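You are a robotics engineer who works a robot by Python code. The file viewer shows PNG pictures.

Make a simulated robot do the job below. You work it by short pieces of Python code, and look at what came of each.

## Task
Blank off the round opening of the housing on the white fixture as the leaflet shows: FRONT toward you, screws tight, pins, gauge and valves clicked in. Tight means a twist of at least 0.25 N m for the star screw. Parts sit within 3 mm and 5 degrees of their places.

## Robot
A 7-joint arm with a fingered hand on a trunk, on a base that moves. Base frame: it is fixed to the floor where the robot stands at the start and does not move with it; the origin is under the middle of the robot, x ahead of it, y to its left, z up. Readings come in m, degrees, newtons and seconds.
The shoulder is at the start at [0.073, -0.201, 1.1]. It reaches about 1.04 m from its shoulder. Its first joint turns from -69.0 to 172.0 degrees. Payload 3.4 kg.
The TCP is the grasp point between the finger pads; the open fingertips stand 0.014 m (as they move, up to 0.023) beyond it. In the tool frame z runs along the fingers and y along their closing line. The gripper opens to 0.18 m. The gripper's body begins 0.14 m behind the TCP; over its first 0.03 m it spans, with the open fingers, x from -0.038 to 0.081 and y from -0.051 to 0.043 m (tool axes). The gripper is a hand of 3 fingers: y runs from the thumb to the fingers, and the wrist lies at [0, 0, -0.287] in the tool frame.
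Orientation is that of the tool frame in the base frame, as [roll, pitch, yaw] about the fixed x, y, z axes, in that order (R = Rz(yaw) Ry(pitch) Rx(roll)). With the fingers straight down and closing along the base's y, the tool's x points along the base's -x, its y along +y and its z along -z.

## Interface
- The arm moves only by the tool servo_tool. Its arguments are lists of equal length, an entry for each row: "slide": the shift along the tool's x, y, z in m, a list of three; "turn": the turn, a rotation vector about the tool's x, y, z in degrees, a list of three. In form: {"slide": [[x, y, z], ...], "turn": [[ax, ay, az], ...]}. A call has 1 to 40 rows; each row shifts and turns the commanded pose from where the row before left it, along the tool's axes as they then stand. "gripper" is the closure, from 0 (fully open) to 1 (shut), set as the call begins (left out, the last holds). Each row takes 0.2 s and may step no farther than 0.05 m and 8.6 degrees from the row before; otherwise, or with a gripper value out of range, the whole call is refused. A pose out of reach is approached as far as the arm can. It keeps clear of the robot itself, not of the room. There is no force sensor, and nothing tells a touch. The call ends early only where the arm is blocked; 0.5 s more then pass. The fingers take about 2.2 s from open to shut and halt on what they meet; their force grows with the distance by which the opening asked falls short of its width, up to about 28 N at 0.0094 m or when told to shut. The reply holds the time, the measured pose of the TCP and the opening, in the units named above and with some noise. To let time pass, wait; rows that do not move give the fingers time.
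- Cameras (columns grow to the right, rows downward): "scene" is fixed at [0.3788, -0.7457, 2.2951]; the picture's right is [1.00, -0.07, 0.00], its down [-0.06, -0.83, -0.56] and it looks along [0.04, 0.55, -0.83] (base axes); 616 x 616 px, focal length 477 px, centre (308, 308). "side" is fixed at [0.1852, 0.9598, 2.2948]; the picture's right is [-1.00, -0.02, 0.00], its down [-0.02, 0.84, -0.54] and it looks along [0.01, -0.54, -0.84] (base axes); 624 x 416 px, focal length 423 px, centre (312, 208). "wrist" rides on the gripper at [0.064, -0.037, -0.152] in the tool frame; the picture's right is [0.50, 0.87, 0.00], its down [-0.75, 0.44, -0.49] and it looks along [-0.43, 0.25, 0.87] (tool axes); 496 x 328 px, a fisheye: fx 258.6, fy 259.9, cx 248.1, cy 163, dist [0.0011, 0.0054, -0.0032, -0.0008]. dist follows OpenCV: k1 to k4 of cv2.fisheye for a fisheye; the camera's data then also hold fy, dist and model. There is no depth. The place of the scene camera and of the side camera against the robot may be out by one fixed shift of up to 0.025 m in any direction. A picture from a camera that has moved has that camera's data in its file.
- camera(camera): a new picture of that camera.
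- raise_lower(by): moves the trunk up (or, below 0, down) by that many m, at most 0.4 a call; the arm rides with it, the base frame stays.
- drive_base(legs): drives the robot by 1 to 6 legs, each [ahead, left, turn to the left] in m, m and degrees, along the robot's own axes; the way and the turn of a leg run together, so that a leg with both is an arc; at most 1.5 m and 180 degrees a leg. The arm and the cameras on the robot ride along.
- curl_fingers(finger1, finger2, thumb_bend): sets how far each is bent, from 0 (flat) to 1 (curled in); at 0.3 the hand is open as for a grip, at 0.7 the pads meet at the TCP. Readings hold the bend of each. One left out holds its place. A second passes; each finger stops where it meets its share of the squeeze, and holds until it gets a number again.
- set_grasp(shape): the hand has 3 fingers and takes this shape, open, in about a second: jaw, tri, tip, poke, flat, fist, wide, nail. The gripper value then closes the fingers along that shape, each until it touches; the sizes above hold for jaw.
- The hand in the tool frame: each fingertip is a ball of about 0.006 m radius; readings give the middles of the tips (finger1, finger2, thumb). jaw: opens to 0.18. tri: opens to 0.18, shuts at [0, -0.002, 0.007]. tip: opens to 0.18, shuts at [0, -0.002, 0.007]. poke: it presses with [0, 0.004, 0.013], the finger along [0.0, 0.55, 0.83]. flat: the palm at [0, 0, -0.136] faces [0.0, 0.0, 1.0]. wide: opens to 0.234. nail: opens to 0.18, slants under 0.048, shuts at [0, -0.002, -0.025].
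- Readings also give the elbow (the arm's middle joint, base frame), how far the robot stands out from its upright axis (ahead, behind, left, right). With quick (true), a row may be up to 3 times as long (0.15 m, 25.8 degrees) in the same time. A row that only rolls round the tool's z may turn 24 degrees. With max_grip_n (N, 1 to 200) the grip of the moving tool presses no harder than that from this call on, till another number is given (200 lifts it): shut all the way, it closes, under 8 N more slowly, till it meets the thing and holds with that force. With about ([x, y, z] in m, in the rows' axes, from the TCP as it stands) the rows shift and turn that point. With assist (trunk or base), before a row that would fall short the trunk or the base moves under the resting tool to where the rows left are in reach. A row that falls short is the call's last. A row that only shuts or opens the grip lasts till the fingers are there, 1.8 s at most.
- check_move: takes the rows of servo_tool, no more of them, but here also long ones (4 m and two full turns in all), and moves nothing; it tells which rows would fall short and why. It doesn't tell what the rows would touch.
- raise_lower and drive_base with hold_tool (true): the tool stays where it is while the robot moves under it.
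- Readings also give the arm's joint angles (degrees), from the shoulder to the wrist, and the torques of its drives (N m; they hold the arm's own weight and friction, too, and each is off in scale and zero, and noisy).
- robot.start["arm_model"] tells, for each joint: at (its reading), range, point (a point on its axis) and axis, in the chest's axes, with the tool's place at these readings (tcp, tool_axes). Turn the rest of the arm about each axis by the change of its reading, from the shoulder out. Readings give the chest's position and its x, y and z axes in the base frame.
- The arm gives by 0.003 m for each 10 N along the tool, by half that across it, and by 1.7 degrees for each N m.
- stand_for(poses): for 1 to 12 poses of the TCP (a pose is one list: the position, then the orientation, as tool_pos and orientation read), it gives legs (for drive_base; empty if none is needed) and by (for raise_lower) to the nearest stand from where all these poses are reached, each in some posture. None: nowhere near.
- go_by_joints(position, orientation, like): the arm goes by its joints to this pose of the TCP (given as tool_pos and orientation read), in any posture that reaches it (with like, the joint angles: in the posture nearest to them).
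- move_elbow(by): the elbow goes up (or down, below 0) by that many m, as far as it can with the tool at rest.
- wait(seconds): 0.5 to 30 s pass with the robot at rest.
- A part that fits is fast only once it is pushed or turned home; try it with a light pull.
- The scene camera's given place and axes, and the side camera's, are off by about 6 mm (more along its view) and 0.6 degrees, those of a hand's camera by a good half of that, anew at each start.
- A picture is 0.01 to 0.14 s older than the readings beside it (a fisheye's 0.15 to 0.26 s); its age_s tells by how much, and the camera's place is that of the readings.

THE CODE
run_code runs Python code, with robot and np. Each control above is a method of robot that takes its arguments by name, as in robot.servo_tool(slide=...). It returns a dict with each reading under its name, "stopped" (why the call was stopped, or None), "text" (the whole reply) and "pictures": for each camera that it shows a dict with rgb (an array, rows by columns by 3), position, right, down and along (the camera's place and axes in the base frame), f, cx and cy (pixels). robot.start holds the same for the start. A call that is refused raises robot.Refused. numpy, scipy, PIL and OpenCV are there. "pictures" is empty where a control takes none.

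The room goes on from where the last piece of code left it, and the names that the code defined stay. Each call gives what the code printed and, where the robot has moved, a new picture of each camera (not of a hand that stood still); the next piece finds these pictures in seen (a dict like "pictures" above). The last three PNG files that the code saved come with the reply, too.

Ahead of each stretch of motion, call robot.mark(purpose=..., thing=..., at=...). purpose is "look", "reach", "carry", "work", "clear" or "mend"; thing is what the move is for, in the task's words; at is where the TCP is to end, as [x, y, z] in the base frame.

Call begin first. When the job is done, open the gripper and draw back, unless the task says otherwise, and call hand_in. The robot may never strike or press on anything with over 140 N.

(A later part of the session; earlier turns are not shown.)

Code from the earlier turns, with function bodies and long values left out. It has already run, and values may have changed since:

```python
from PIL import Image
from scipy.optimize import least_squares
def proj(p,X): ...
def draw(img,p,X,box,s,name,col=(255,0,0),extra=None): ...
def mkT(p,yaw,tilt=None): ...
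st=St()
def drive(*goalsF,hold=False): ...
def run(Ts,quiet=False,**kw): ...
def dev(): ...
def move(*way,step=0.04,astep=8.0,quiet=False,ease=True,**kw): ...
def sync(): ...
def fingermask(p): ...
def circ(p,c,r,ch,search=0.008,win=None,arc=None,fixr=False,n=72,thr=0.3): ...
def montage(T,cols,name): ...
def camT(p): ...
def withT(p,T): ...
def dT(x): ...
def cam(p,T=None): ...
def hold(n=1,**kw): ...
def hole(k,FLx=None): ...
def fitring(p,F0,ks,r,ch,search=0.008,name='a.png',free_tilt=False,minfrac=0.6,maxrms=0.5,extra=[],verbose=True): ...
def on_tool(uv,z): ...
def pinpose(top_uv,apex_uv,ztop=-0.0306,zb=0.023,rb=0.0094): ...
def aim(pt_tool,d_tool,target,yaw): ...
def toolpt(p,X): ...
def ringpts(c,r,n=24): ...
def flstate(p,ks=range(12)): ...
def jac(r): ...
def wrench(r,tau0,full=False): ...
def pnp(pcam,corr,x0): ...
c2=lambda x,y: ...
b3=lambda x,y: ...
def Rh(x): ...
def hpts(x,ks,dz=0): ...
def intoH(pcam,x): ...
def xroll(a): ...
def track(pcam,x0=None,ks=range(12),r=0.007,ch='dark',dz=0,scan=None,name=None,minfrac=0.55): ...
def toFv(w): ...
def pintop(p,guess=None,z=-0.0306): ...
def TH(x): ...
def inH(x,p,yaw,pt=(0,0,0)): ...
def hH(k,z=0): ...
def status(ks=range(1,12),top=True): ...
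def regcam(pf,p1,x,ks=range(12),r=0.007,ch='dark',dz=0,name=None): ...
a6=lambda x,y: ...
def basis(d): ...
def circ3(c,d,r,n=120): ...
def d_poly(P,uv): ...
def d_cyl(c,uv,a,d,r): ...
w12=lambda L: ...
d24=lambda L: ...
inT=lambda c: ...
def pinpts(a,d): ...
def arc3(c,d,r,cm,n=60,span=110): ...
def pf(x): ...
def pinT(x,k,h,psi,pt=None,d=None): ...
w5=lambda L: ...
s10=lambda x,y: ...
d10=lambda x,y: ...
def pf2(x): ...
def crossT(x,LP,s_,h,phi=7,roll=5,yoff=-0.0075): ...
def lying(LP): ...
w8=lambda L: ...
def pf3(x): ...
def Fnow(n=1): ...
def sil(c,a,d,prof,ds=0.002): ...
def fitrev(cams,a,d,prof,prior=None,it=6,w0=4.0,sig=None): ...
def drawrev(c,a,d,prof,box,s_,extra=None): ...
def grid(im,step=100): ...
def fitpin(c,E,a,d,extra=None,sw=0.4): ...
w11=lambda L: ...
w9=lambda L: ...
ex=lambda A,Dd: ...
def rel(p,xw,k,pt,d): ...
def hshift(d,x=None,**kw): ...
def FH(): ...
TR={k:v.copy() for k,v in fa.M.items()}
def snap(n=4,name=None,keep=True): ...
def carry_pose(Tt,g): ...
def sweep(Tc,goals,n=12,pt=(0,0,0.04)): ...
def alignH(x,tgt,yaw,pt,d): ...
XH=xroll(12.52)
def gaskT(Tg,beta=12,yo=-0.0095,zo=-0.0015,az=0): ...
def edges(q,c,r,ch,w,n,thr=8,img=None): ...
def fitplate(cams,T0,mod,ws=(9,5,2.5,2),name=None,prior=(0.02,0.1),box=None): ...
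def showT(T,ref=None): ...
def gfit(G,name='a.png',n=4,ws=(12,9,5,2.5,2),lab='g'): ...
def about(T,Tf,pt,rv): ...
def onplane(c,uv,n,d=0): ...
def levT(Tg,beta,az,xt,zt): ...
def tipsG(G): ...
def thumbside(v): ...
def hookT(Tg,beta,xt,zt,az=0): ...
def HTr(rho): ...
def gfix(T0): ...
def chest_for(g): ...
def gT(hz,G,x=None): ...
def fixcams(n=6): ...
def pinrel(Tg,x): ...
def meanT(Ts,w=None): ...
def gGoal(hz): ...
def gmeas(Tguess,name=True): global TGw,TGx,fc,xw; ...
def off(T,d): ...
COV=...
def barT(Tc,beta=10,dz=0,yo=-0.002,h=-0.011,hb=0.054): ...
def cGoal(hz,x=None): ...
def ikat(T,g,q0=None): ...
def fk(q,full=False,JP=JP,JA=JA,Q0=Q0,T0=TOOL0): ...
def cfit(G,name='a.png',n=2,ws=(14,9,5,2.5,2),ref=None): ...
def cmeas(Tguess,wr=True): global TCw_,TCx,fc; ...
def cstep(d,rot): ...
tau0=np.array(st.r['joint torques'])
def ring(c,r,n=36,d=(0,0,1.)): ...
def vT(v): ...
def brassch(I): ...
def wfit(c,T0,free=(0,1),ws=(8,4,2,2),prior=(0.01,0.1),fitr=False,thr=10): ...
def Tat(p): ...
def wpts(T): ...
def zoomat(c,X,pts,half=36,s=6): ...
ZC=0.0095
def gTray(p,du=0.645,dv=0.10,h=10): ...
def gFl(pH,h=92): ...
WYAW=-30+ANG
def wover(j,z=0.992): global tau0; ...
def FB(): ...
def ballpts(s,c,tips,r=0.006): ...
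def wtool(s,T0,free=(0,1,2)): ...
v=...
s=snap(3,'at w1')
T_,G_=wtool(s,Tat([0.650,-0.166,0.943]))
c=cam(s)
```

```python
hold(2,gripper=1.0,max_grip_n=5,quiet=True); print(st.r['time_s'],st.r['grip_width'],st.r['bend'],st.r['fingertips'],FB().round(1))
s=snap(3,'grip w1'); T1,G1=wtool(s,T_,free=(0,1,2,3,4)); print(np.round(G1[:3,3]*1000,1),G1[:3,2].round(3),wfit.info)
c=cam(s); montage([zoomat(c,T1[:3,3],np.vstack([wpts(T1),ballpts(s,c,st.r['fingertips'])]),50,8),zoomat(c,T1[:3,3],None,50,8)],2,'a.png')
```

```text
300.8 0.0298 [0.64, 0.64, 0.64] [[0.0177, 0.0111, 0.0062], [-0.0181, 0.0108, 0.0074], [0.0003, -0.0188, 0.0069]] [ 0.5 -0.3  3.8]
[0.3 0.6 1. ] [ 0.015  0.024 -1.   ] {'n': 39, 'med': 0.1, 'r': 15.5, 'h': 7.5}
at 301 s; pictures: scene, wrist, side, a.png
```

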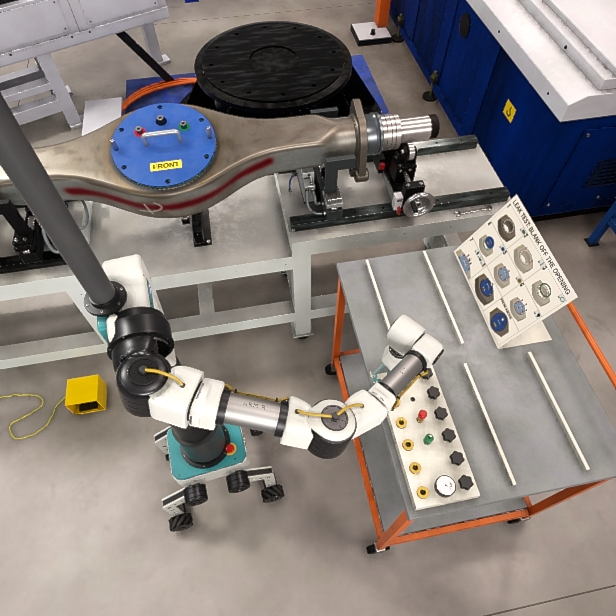

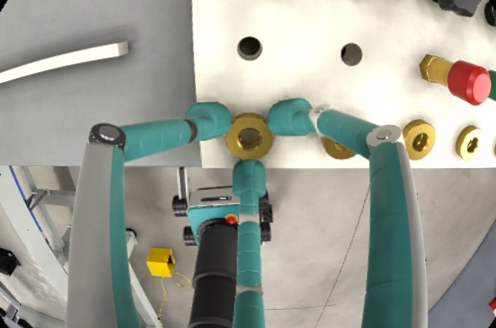

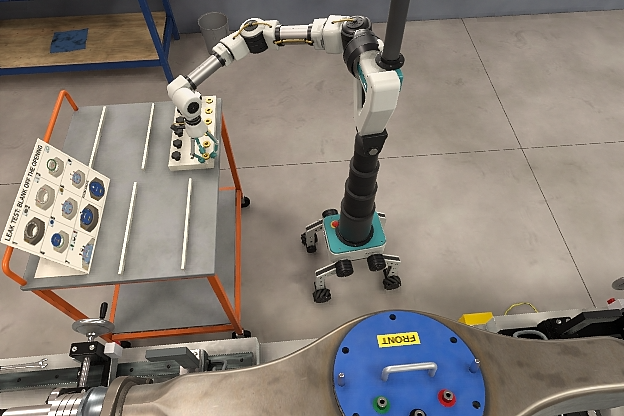

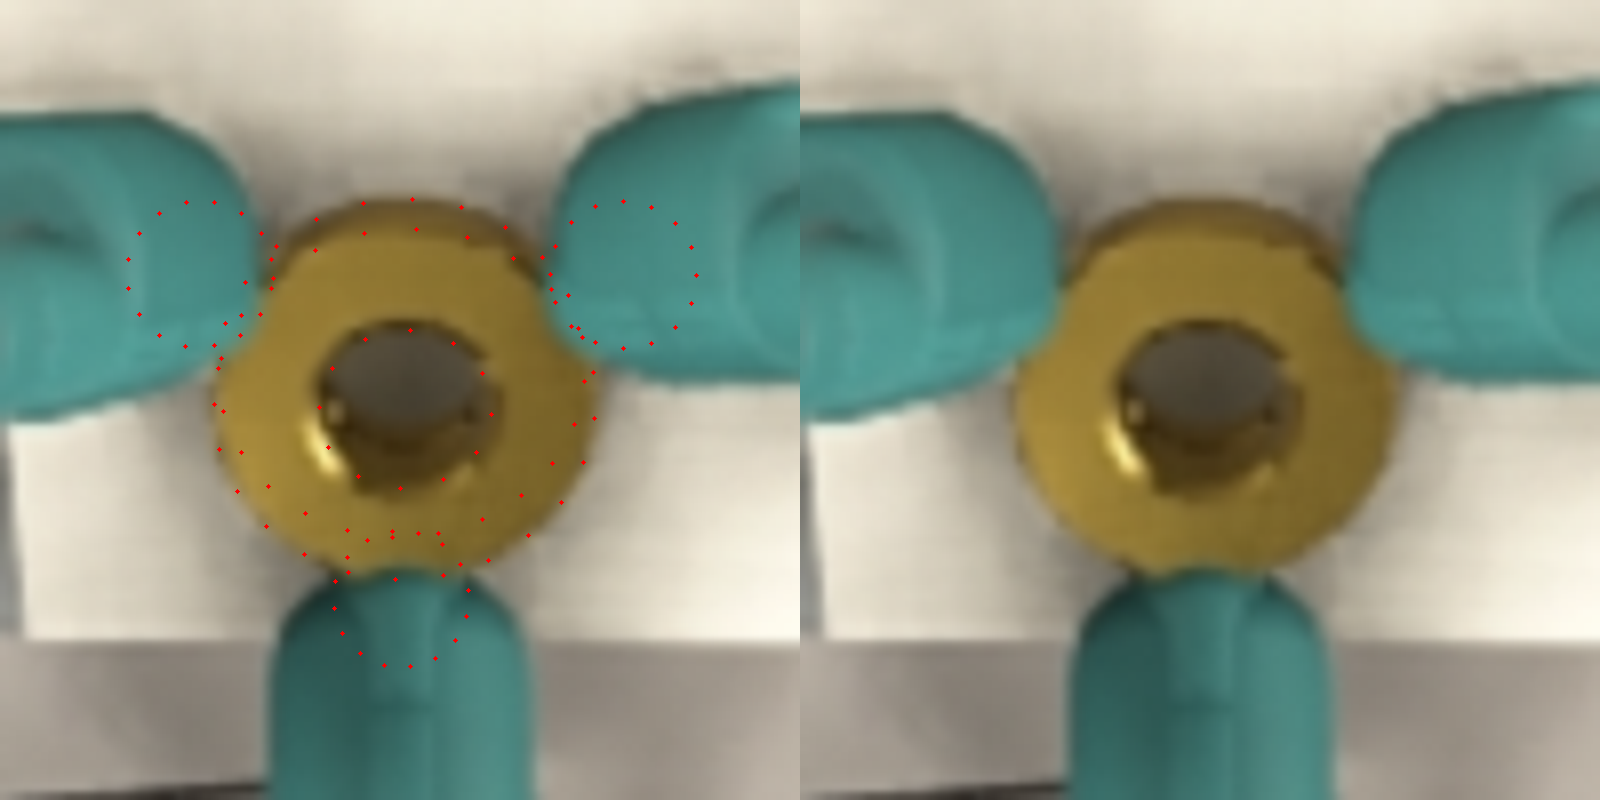

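```python
robot.mark(purpose='carry',thing='washer 1',at=(TH(XH)@np.r_[hH(11,ZC+0.012),1])[:3].round(3).tolist())
run([off(st.T,[0,0,z]) for z in (0.004,0.012,0.020,0.028,0.036)],quiet=True); print(st.r['grip_width'],st.r['bend'],st.r['fingertips'],FB().round(1))
def whand(G,name='a.png'):
    s=snap(3,'washer in hand'); T1,G1=wtool(s,s['T']@G,free=(0,1,2,3,4)); print('in hand',np.round(G1[:3,3]*1000,1),G1[:3,2].round(3),wfit.info,st.r['grip_width'])
    c=cam(s); montage([zoomat(c,T1[:3,3],wpts(T1),50,8),zoomat(c,T1[:3,3],None,50,8)],2,name); return G1
G2=whand(G1)
```

```text
0.0295 [0.64, 0.64, 0.64] [[0.0177, 0.0111, 0.0062], [-0.0181, 0.0108, 0.0074], [0.0003, -0.0188, 0.0069]] [ 0.7  0.6 -2.3]
in hand [ 3.2 -1.8 -3.1] [ 0.097 -0.155 -0.983] {'n': 34, 'med': 0.14, 'r': 15.5, 'h': 7.5} 0.0295
at 302 s; pictures: scene, wrist, side, a.png
```

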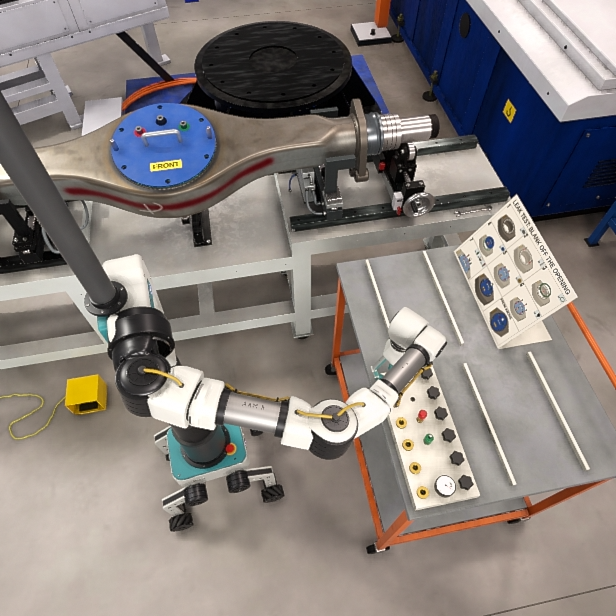

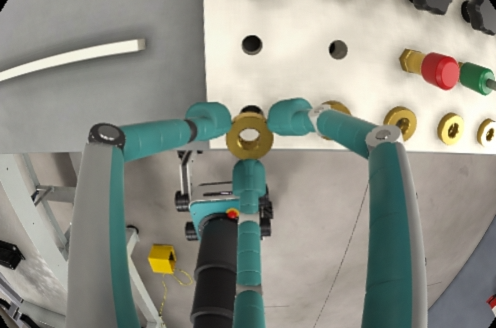

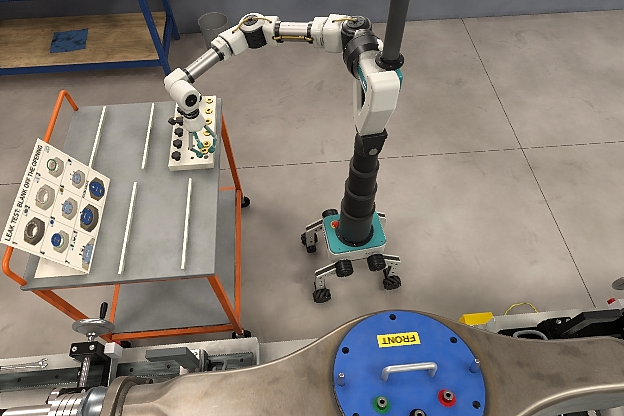

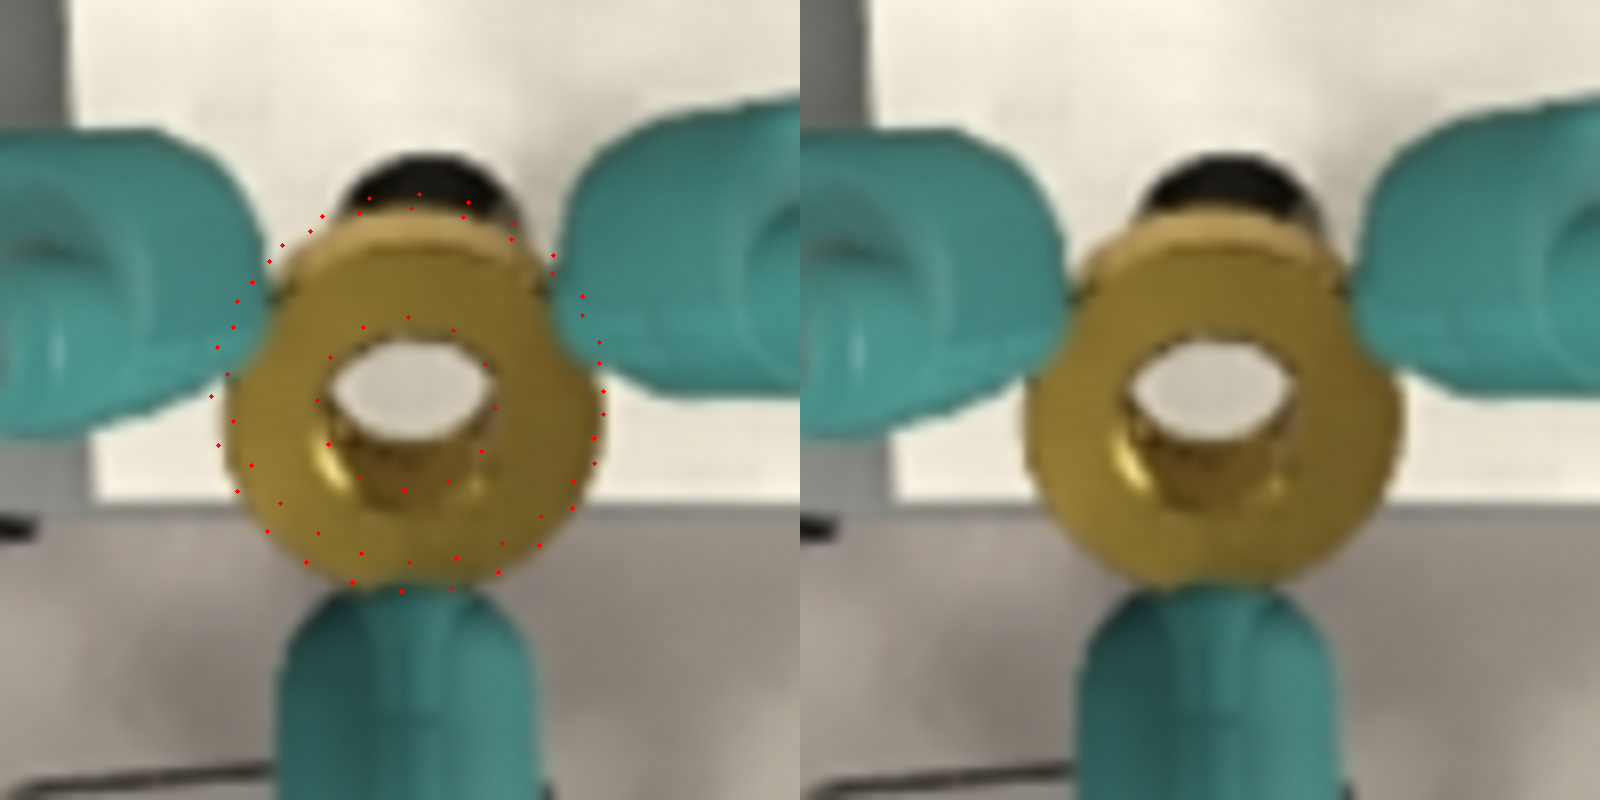

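```python
GW0=np.eye(4); GW0[:3,:3]=np.diag([1,-1,-1.]); GW0[:3,3]=[0.0003,0.0006,0.0015]
FYAW=55
def tocover(k,thing,hz=0.09,zmin=1.26,yaw=None,lift=0.06,step=0.04):
    global tau0
    yaw=FYAW if yaw is None else yaw
    pH=hH(k,ZC) if np.isscalar(k) else np.array(k,float)
    g=gFl(pH); Tt=inH(XH,pH+[0,0,hz],yaw)
    if Tt[2,3]<zmin: Tt=inH(XH,pH+[0,0,hz+(zmin-Tt[2,3])/0.976],yaw)
    Tc=carry_pose(Tt,g); move(off(st.T,[0,0,lift]),Tc,step=step,quiet=True)
    drive(g); sync(); tau0=np.array(st.r['joint torques']); return Tt
def covfit(s,T0,ws=(9,5,2.5,2),name=None,prior=(0.02,0.03)):
    T=fitplate([cam(s)],T0,COV,ws=ws,name=name,prior=prior); return T
CV0=TH(XH)@dT([0,0,ZC,0,0,np.pi/2])
Tt=tocover(11,'washer 1')
s=snap(3,'w1 over cover'); CV=covfit(s,CV0,ws=(14,9,5,2.5,2),name='b.png'); showT(CV,CV0); print('tool in flange',(np.linalg.inv(TH(XH))@st.T)[:3,3]-hH(11,ZC),dev())
G2=whand(GW0)
```

```text
base F [ 0.0323 -0.799 ] 93.33 None
  plate: n [210] med px 0.16
   [0.4 6.  1. ] mm [0.24 0.16 0.67] deg
tool in flange [-0.0161  0.0011  0.1046] [-0.29  0.71  0.15  0.1   0.1  -0.1 ]
in hand [0.3 0.6 0.2] [-0.105  0.131 -0.986] {'n': 37, 'med': 0.09, 'r': 15.5, 'h': 7.5} 0.0294
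at 309 s; pictures: scene, wrist, side, b.png, a.png
```

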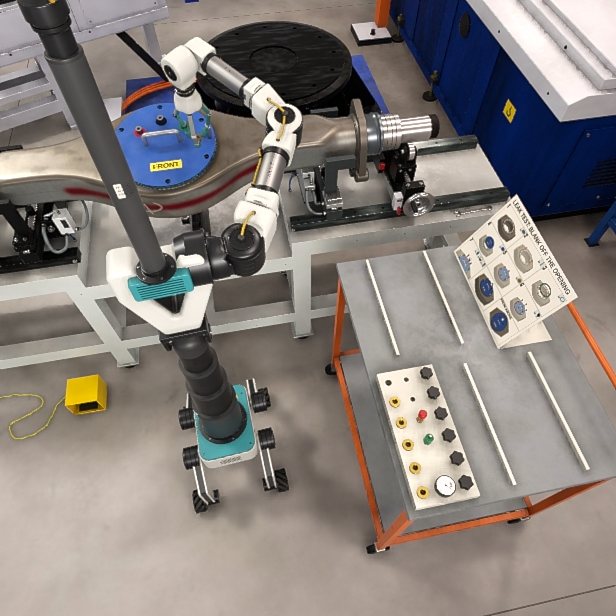

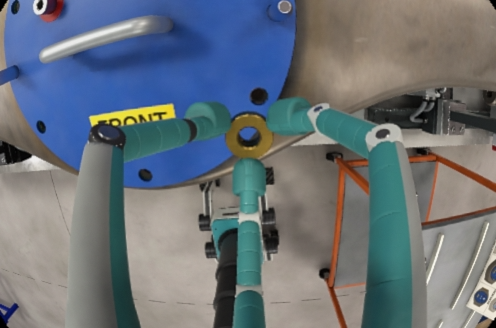

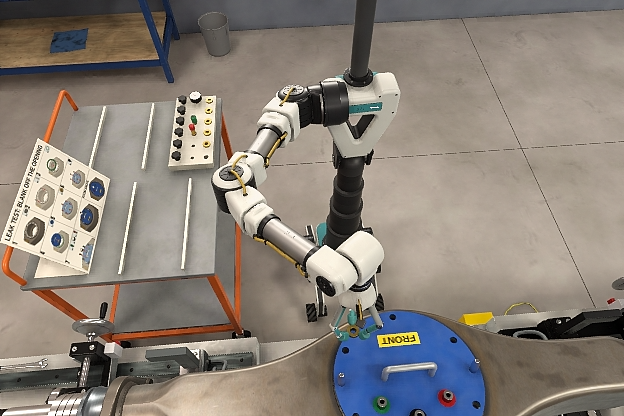

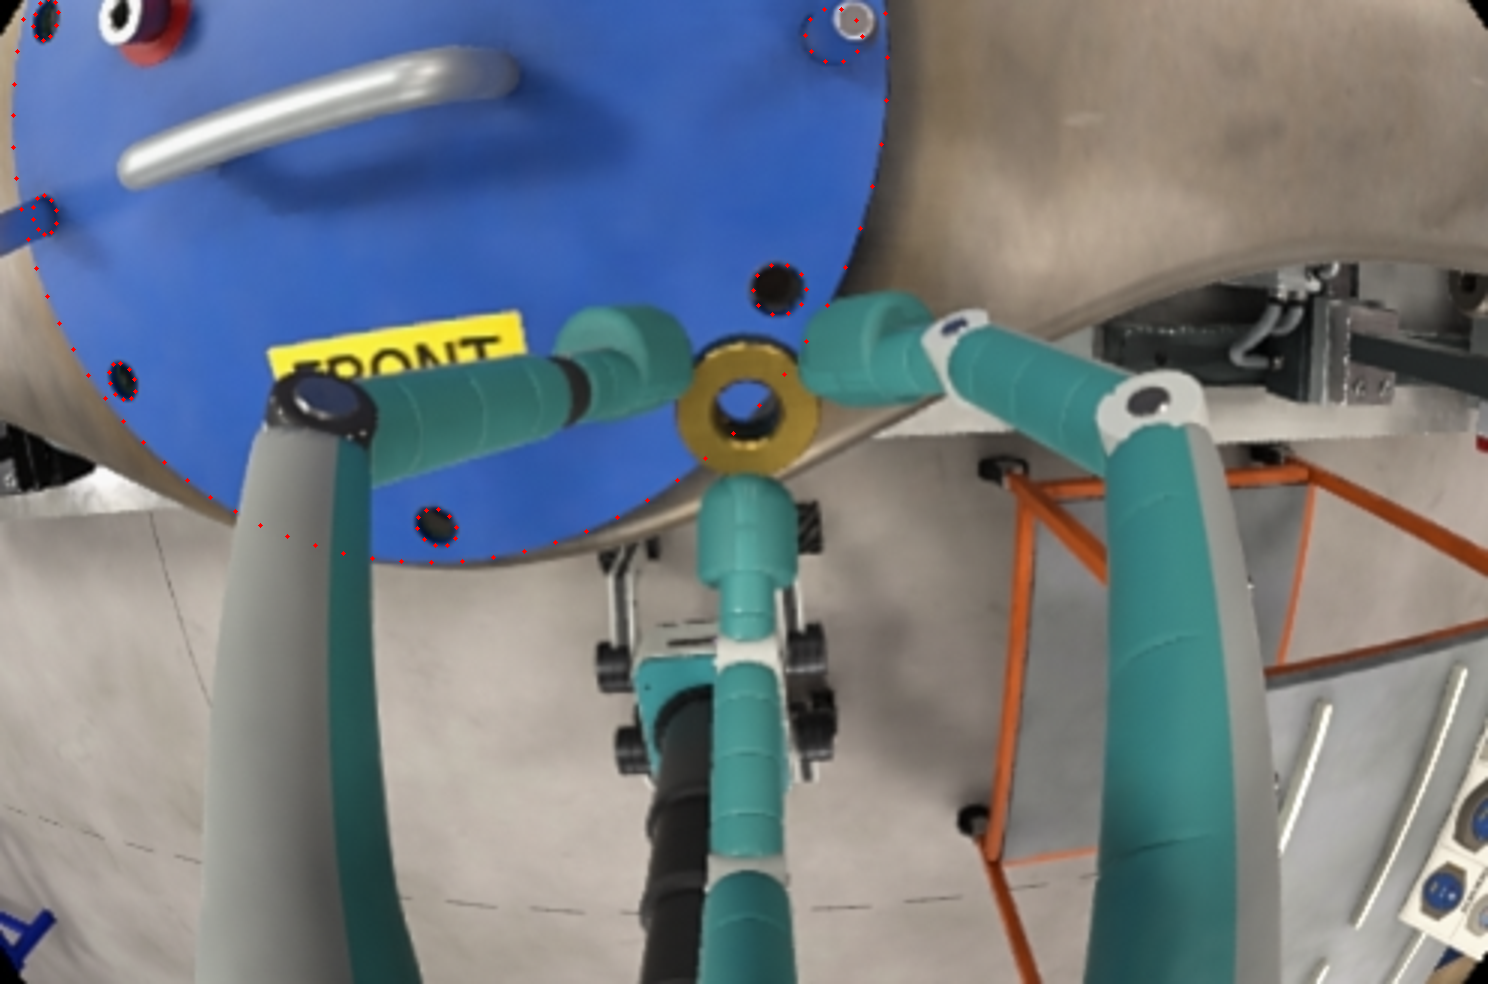

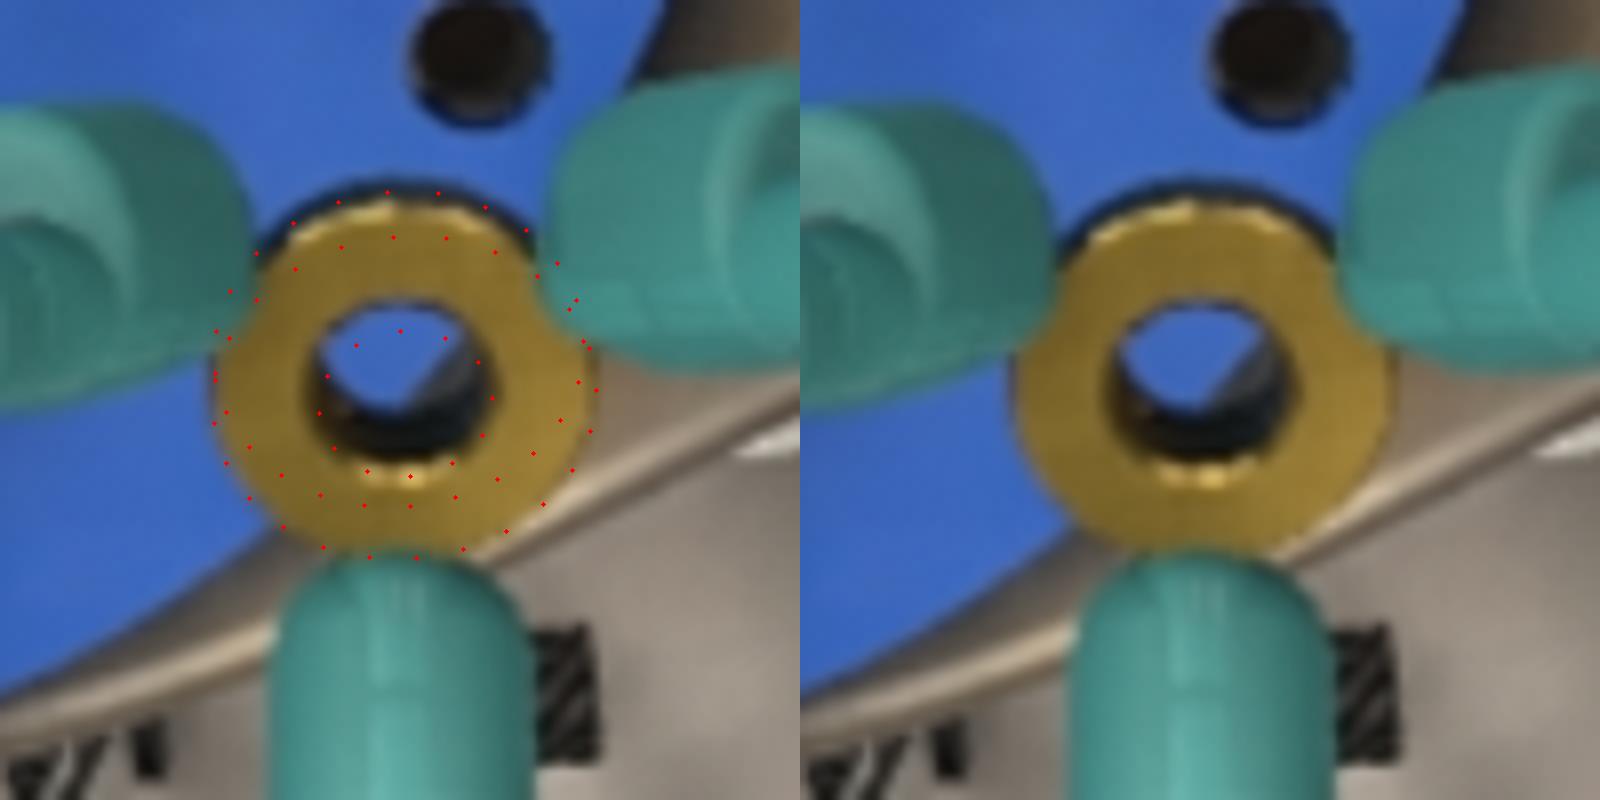

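```python
RZ=dT([0,0,0,0,0,-np.pi/2])
def onC(CV,p,yaw,pt=(0,0,0)):
    "tool square to the cover, tool point pt at p (flange-like axes, origin on the cover's top)"
    T=mkT([0,0,0],yaw); T[:3,3]=np.array(p,float)-T[:3,:3]@np.array(pt,float); T=CV@RZ@T
    T2=T.copy(); T2[:3,:3]=(TH(XH)@mkT([0,0,0],yaw))[:3,:3]; T2[:3,3]+=(T[:3,:3]-T2[:3,:3])@np.array(pt,float); return T2
def inC(CV,X): return (np.linalg.inv(CV@RZ)@np.r_[X,1])[:3]
def wtop(s,G,r=0.0150):
    "washer's top face only: outer rim and bore"
    c=cam(s); im=brassch(c['rgb']); im[fingermask(c)]=np.nan; T=s['T']@G
    for w in (4,2,2):
        q=withT(c,np.linalg.inv(T)@camT(c)); A=edges(q,(0,0,0),r,None,w,60,thr=10,img=im); P,E,N=A
        def f(x): Tx=T@dT(np.r_[x[:2],0,0,0,0]); Q=P*(1+x[2]); return ((proj(c,Q@Tx[:3,:3].T+Tx[:3,3])-E)*N).sum(1)/0.25
        s_=least_squares(f,np.zeros(3),loss='cauchy',x_scale=[1e-3,1e-3,0.05]); T=T@dT(np.r_[s_.x[:2],0,0,0,0]); r*=1+s_.x[2]
    wtop.info=dict(n=len(P),r=round(float(r)*1000,2),med=round(float(np.median(np.abs(s_.fun)))*.25,2)); return T,np.linalg.inv(s['T'])@T
T_,G_=wtop(s,GW0); print(G_[:3,3],wtop.info)
fc=fixcams(); TCx=fitplate(fc,CV0,COV,ws=(9,5,2.5,2,2)); showT(TCx,CV0)
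move(onC(CV,hH(11,0.008+0.022),FYAW,GW0[:3,3]),step=0.03,quiet=True); tau0=np.array(st.r['joint torques'])
def wcheck(k,CVg,G,name='a.png'):
    s=snap(3,'washer at hole'); CV=covfit(s,CVg,prior=(0.02,0.01)); T_,G_=wtop(s,G); e=inC(CV,(s['T']@G)[:3,3])-hH(k); e2=inC(CV,T_[:3,3])-hH(k)
    print('washer top - hole',np.round(e*1000,1),'by top fit',np.round(e2*1000,1),wtop.info,'F',FH().round(1),'w',st.r['grip_width']); showT(CV,CV0)
    c=cam(s); Tg=CV@RZ@Tat(hH(k,0.008)); P=np.vstack([ring(hH(k),0.009,24),ring([0,0,0],0.185,400)]); P=P@(CV@RZ)[:3,:3].T+(CV@RZ)[:3,3]
    montage([zoomat(c,T_[:3,3],P,60,7),zoomat(c,T_[:3,3],wpts(Tg),60,7)],2,name); return CV,e
CV,e=wcheck(11,CV,GW0)
```

```text
[ 0.0015 -0.0005  0.0015] {'n': 35, 'r': 16.13, 'med': 0.12}
  plate: n [163, 138] med px 0.24
   [-0.8 -1.  -0.1] mm [ 0.68 -0.34  0.27] deg
  plate: n [99] med px 0.16
washer top - hole [-6.3 -0.1 29.8] by top fit [-6.9  1.  29.9] {'n': 33, 'r': 16.36, 'med': 0.15} F [0. 0. 0.] w 0.0295
   [ 0.9 -0.8 -0.3] mm [-0.14  0.56  0.46] deg
at 311 s; pictures: scene, wrist, side, a.png
```

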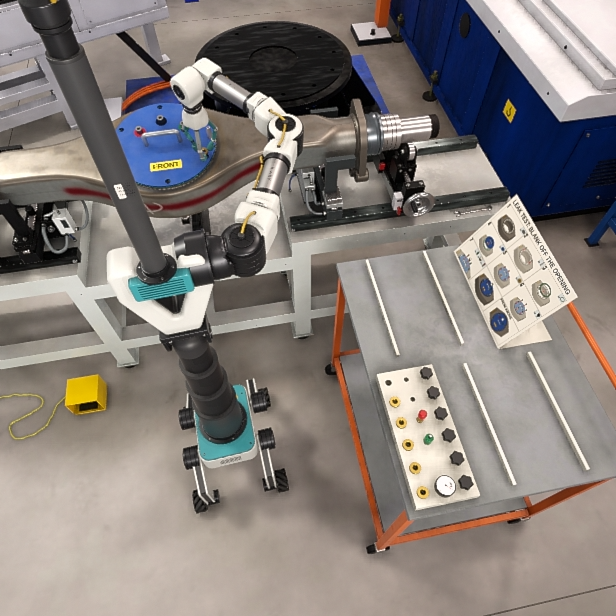

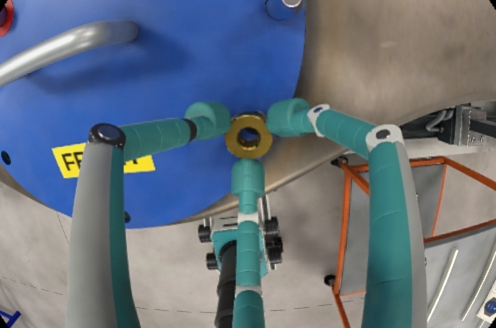

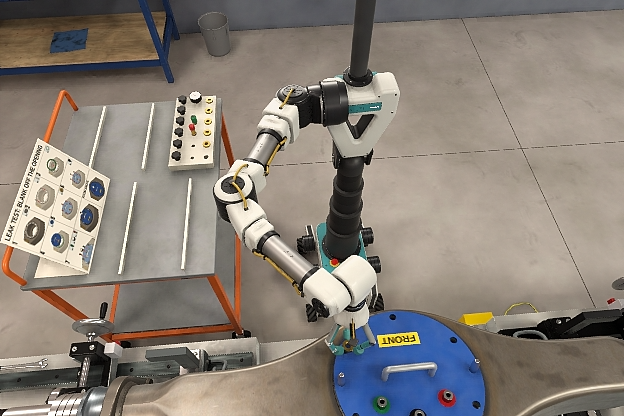

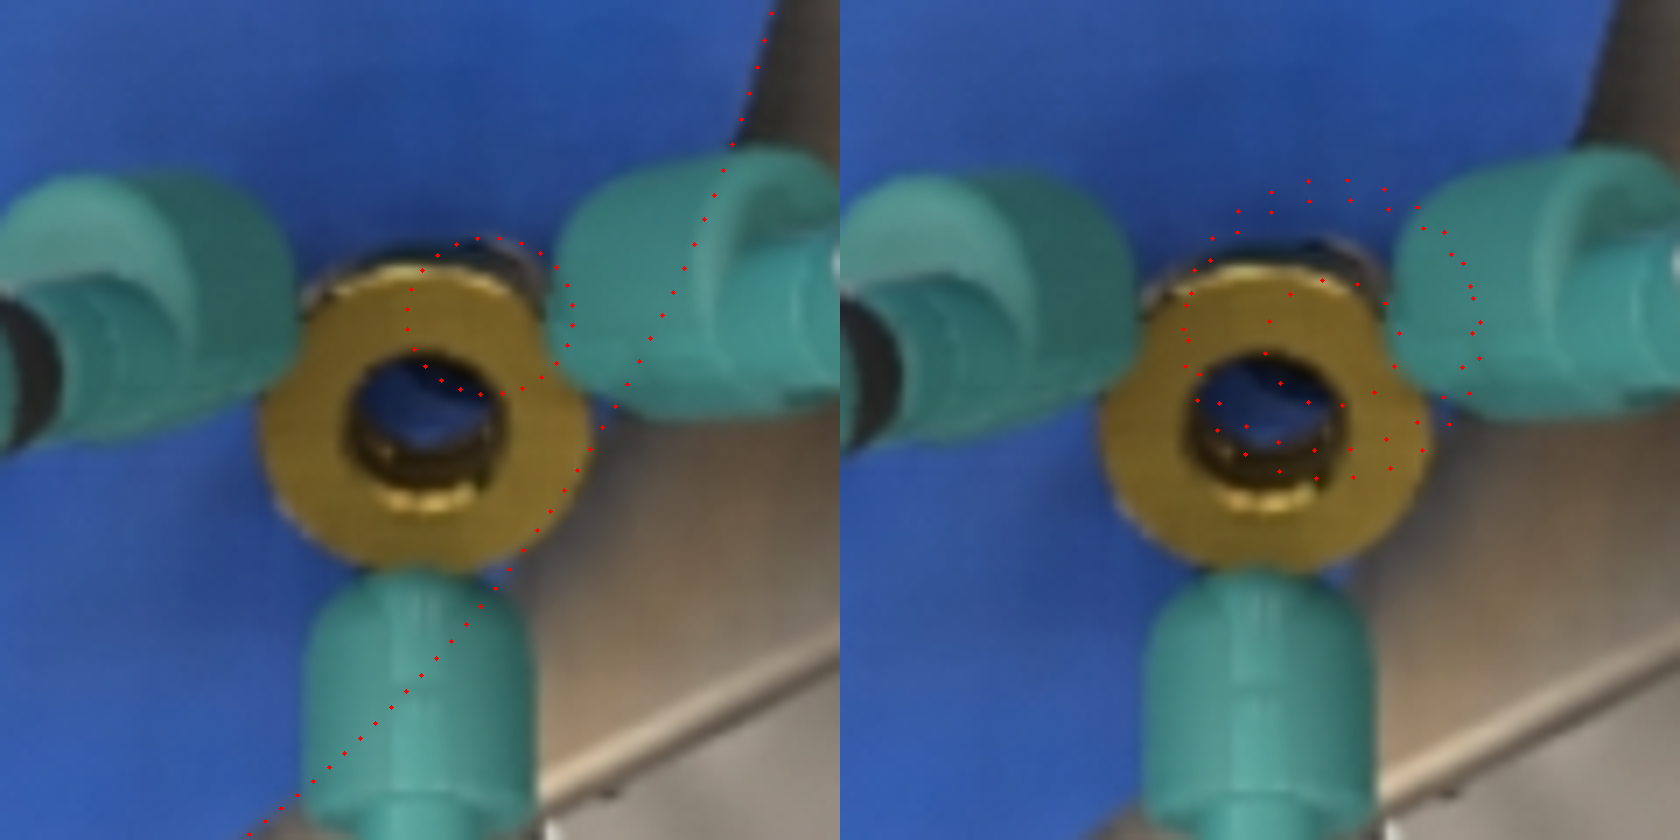

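```python
move(onC(CV,hH(11,0.022),FYAW,GW0[:3,3]),onC(CV,hH(11,0.0145),FYAW,GW0[:3,3]),step=0.01,quiet=True)
CV,e=wcheck(11,CV,GW0)
```

```text
plate: n [71] med px 0.1
washer top - hole [-0.3 -4.9  9.9] by top fit [-0.8 -3.6  9.9] {'n': 33, 'r': 16.4, 'med': 0.19} F [ 0.2 -0.4  0.8] w 0.0295
   [2.1 1.  4. ] mm [-1.39 -1.41  2.03] deg
at 311 s; pictures: scene, wrist, side, a.png
```

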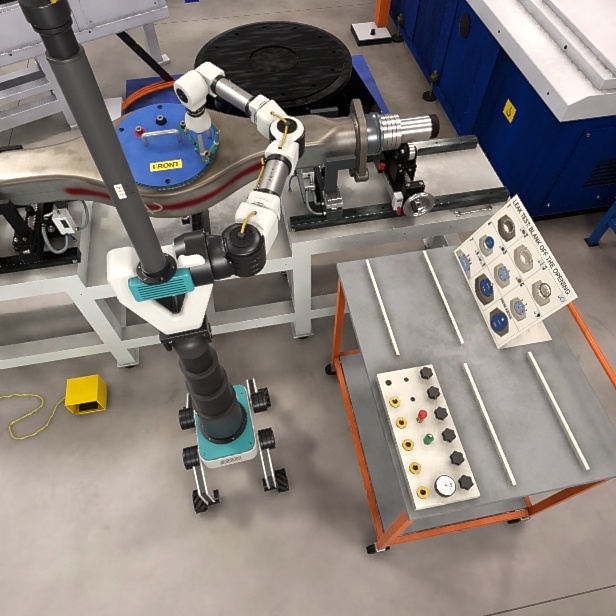

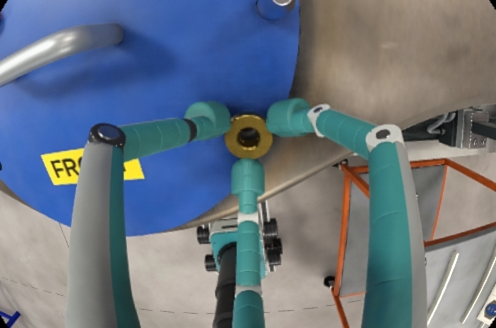

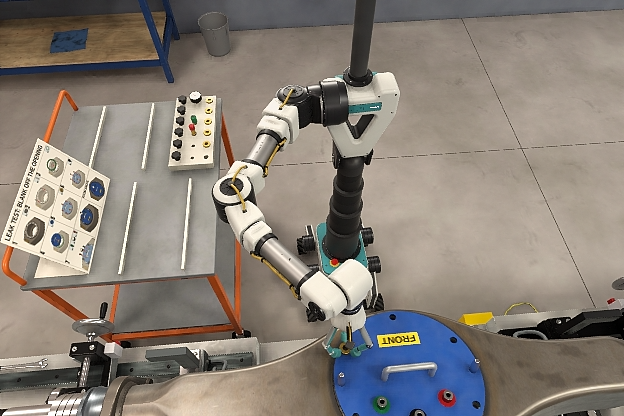

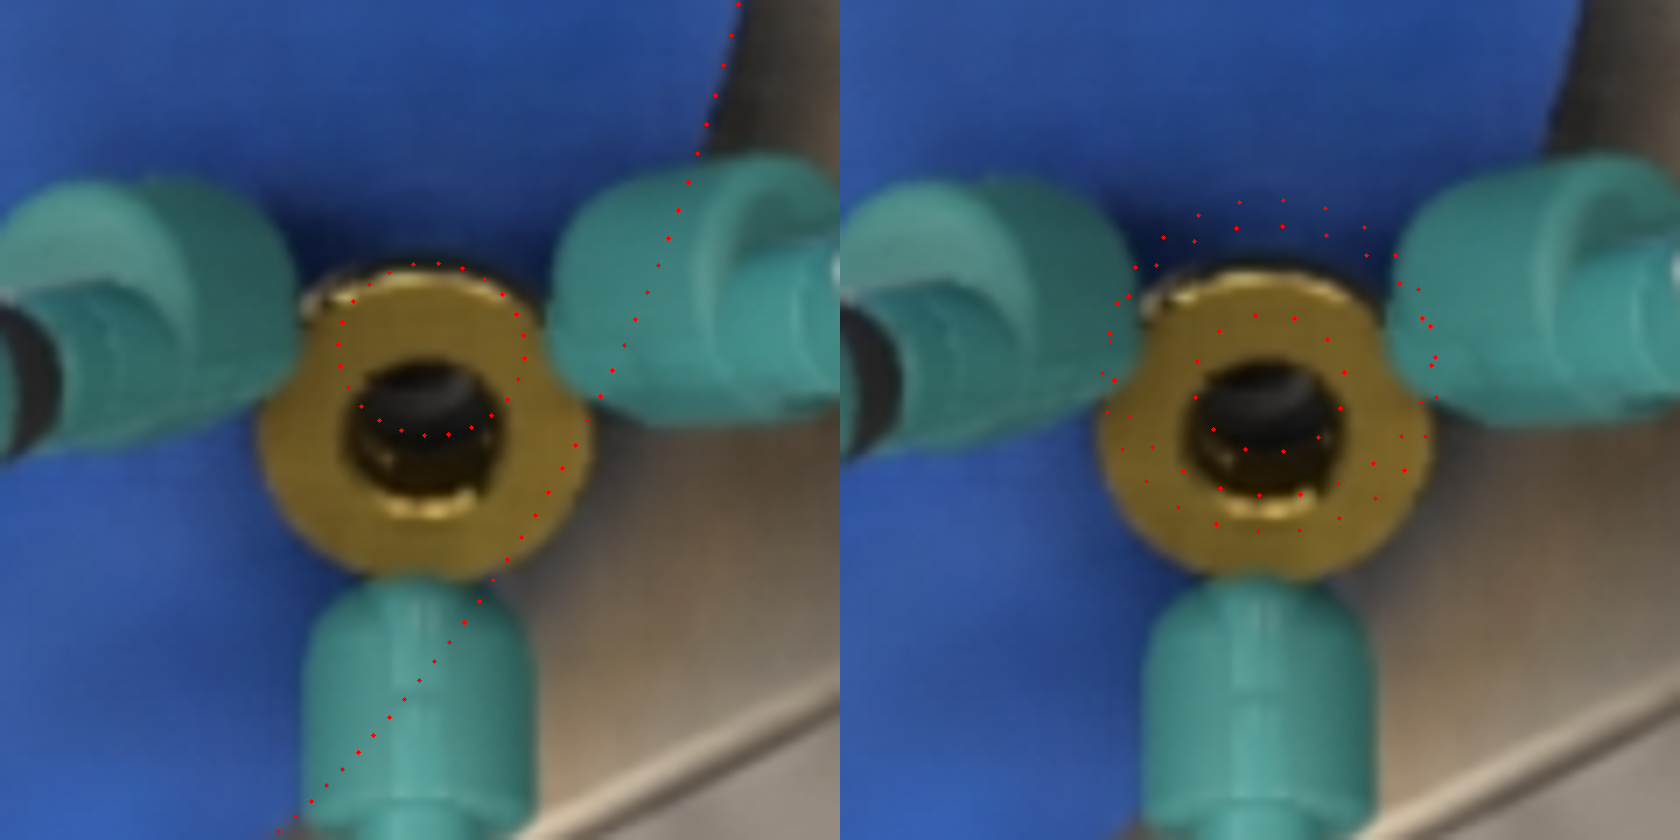

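```python
CVR=CV0@dT([0,0,0,0,0,np.radians(0.3)])
def covtrack(s,Tg,ws=(5,2.5,2),pp=0.003):
    T0=CVR.copy(); T0[:3,3]=Tg[:3,3]; return fitplate([cam(s)],T0,COV,ws=ws,prior=(pp,0.0001))
for v in st.views[-2:]:
    CVt=covtrack(v,CV0); showT(CVt,CV0); print(np.round((inC(CVt,(v['T']@GW0)[:3,3])-hH(11))*1000,1))
s=st.views[-1]; c=cam(s); P=np.vstack([ring(hH(k),0.009,24) for k in (0,11,9,7)]+[ring([0,0,0],0.185,200),ring(hH(0,0.0445),0.005,12)]); P=P@(CVt@RZ)[:3,:3].T+(CVt@RZ)[:3,3]
draw(s['rgb'],c,P,(0,0,496,328),3,'a.png')
fc=fixcams(); ims=[]
for c_,s_ in zip(fc,(14,14)):
    X=(s['T']@GW0)[:3,3]; ims.append(zoomat(c_,X,np.vstack([wpts(s['T']@GW0)[:24]]),24,s_))
montage(ims,2,'b.png')
```

```text
plate: n [102] med px 0.16
   [ 0.1 -0.7  0.3] mm [-0.   0.   0.3] deg
[-6.1  1.4 30.4]
  plate: n [61] med px 0.04
   [-0.2 -0.7 -2.8] mm [-0.  -0.   0.3] deg
[ 0.3  1.6 18.2]
at 311 s; pictures: a.png, b.png
```

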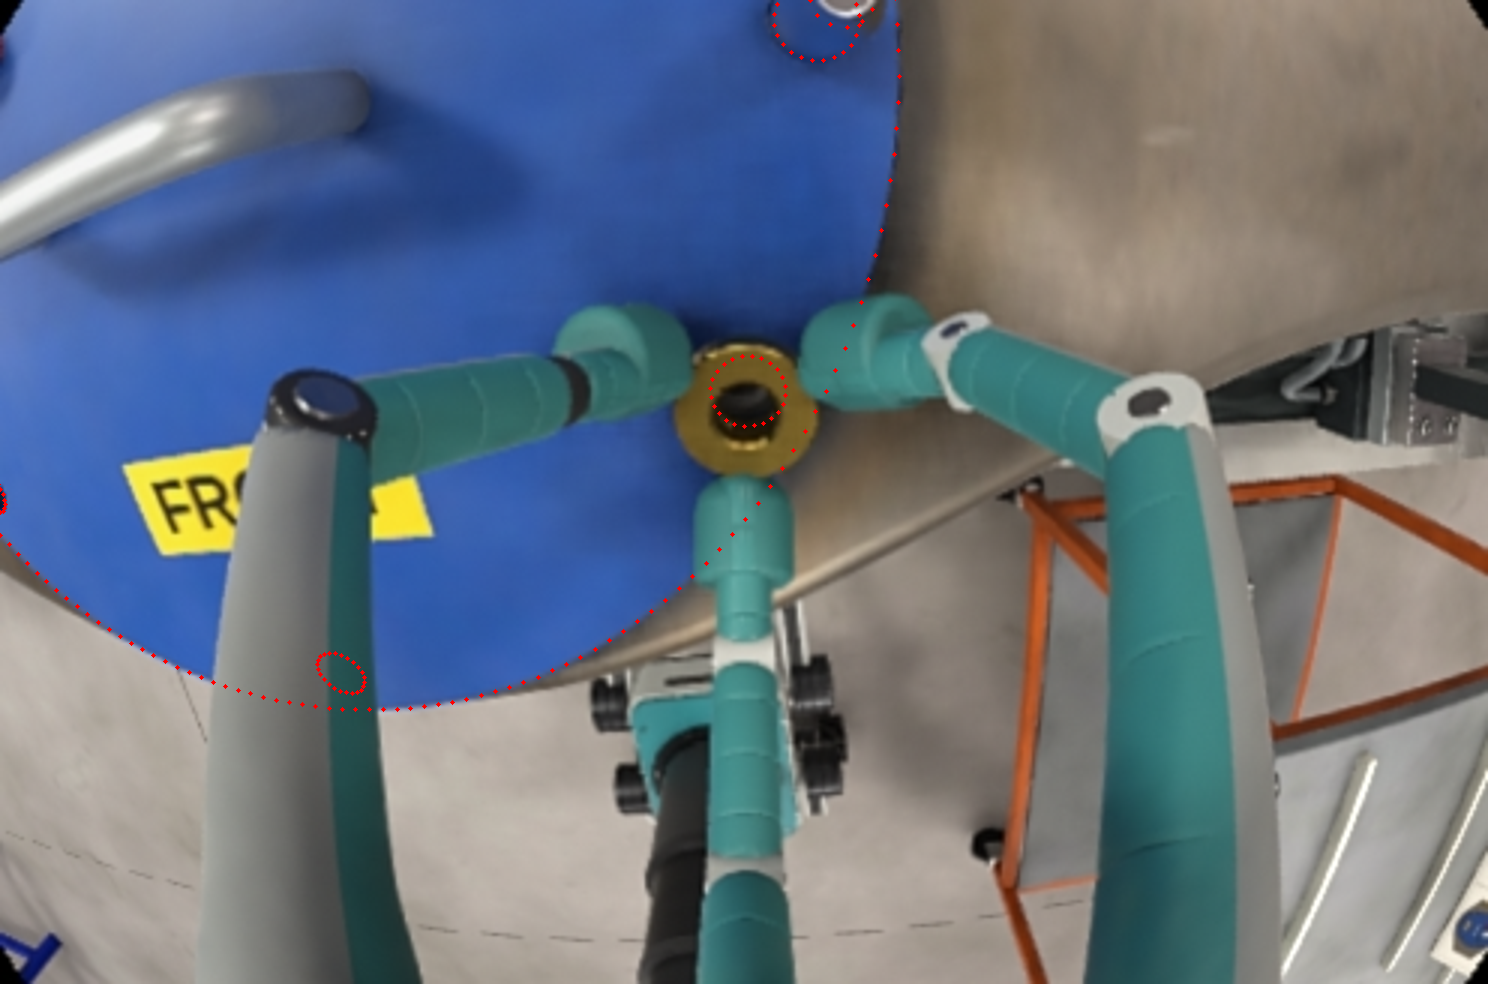

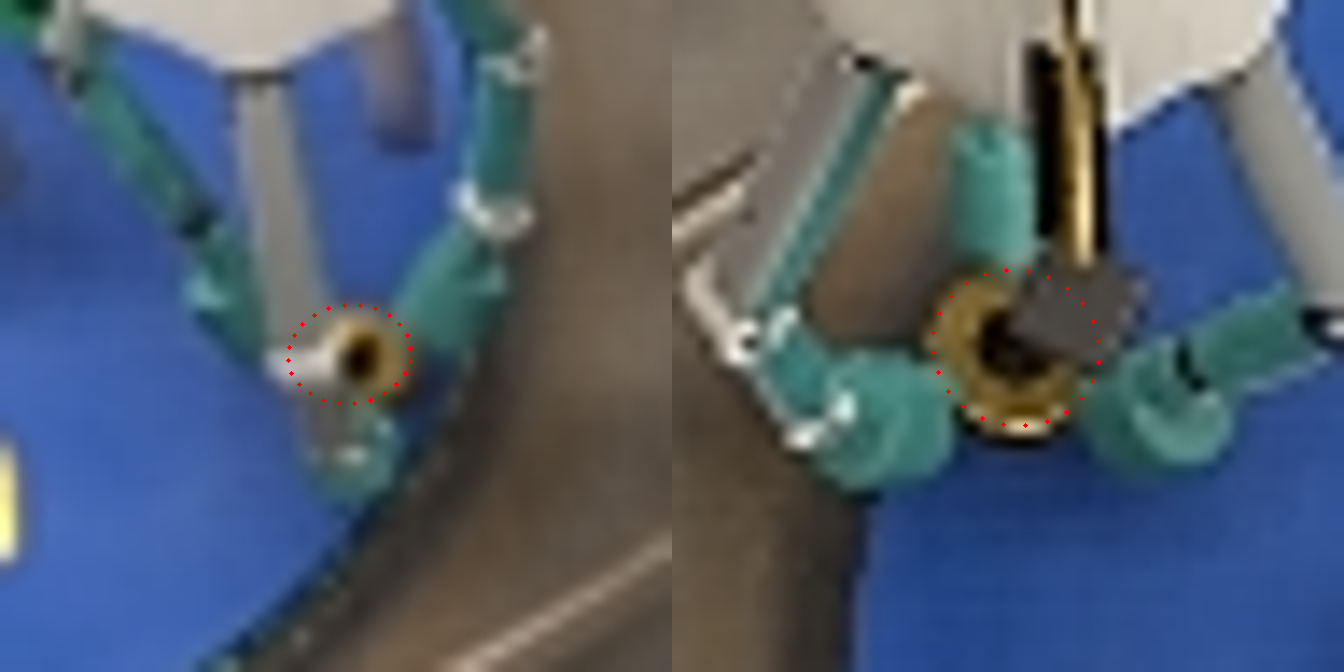

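```python
def hC(): return np.round((inC(CVR,(st.T@GW0)[:3,3])-hH(11))*1000,1)
hshift([0,-0.0007,-0.003],quiet=True); print(hC(),FH().round(1))
for i in range(6):
    hshift([0,0,-0.0017],quiet=True); F=FH(); print(hC(),F.round(1),st.r['fingertips'])
    if F[2]>3: break
def wcheck(k,G,name='a.png'):
    s=snap(3,'washer at hole'); CV=covtrack(s,CV0); e=inC(CV,(s['T']@G)[:3,3])-hH(k); T_,G_=wtop(s,G)
    print('washer top - hole',np.round(e*1000,1),'top fit in hand',np.round(G_[:3,3]*1000,1),wtop.info,'F',FH().round(1),'w',st.r['grip_width'],'cover',np.round((np.linalg.inv(CV0)@CV)[:3,3]*1000,1))
    c=cam(s); Tg=CV@RZ@Tat(hH(k,0.008)); P=np.vstack([ring(hH(k),0.009,24),ring([0,0,0],0.185,400)]); P=P@(CV@RZ)[:3,:3].T+(CV@RZ)[:3,3]
    montage([zoomat(c,T_[:3,3],P,60,7),zoomat(c,T_[:3,3],wpts(Tg),60,7)],2,name); return CV,e
CV,e=wcheck(11,GW0)
```

```text
[ 1.   0.7 12.3] [ 0.4 -0.9  3.3]
[ 1.   0.7 10.6] [ 0.2 -1.   4. ] [[0.0178, 0.0104, 0.0065], [-0.0165, 0.0101, 0.0072], [0.0009, -0.0201, 0.007]]
  plate: n [61] med px 0.05
washer top - hole [ 0.6  1.5 14.5] top fit in hand [ 1.1 -0.1  1.5] {'n': 31, 'r': 16.48, 'med': 0.17} F [ 0.2 -1.   4. ] w 0.0303 cover [-0.8 -0.4 -3.9]
at 313 s; pictures: scene, wrist, side, a.png
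```

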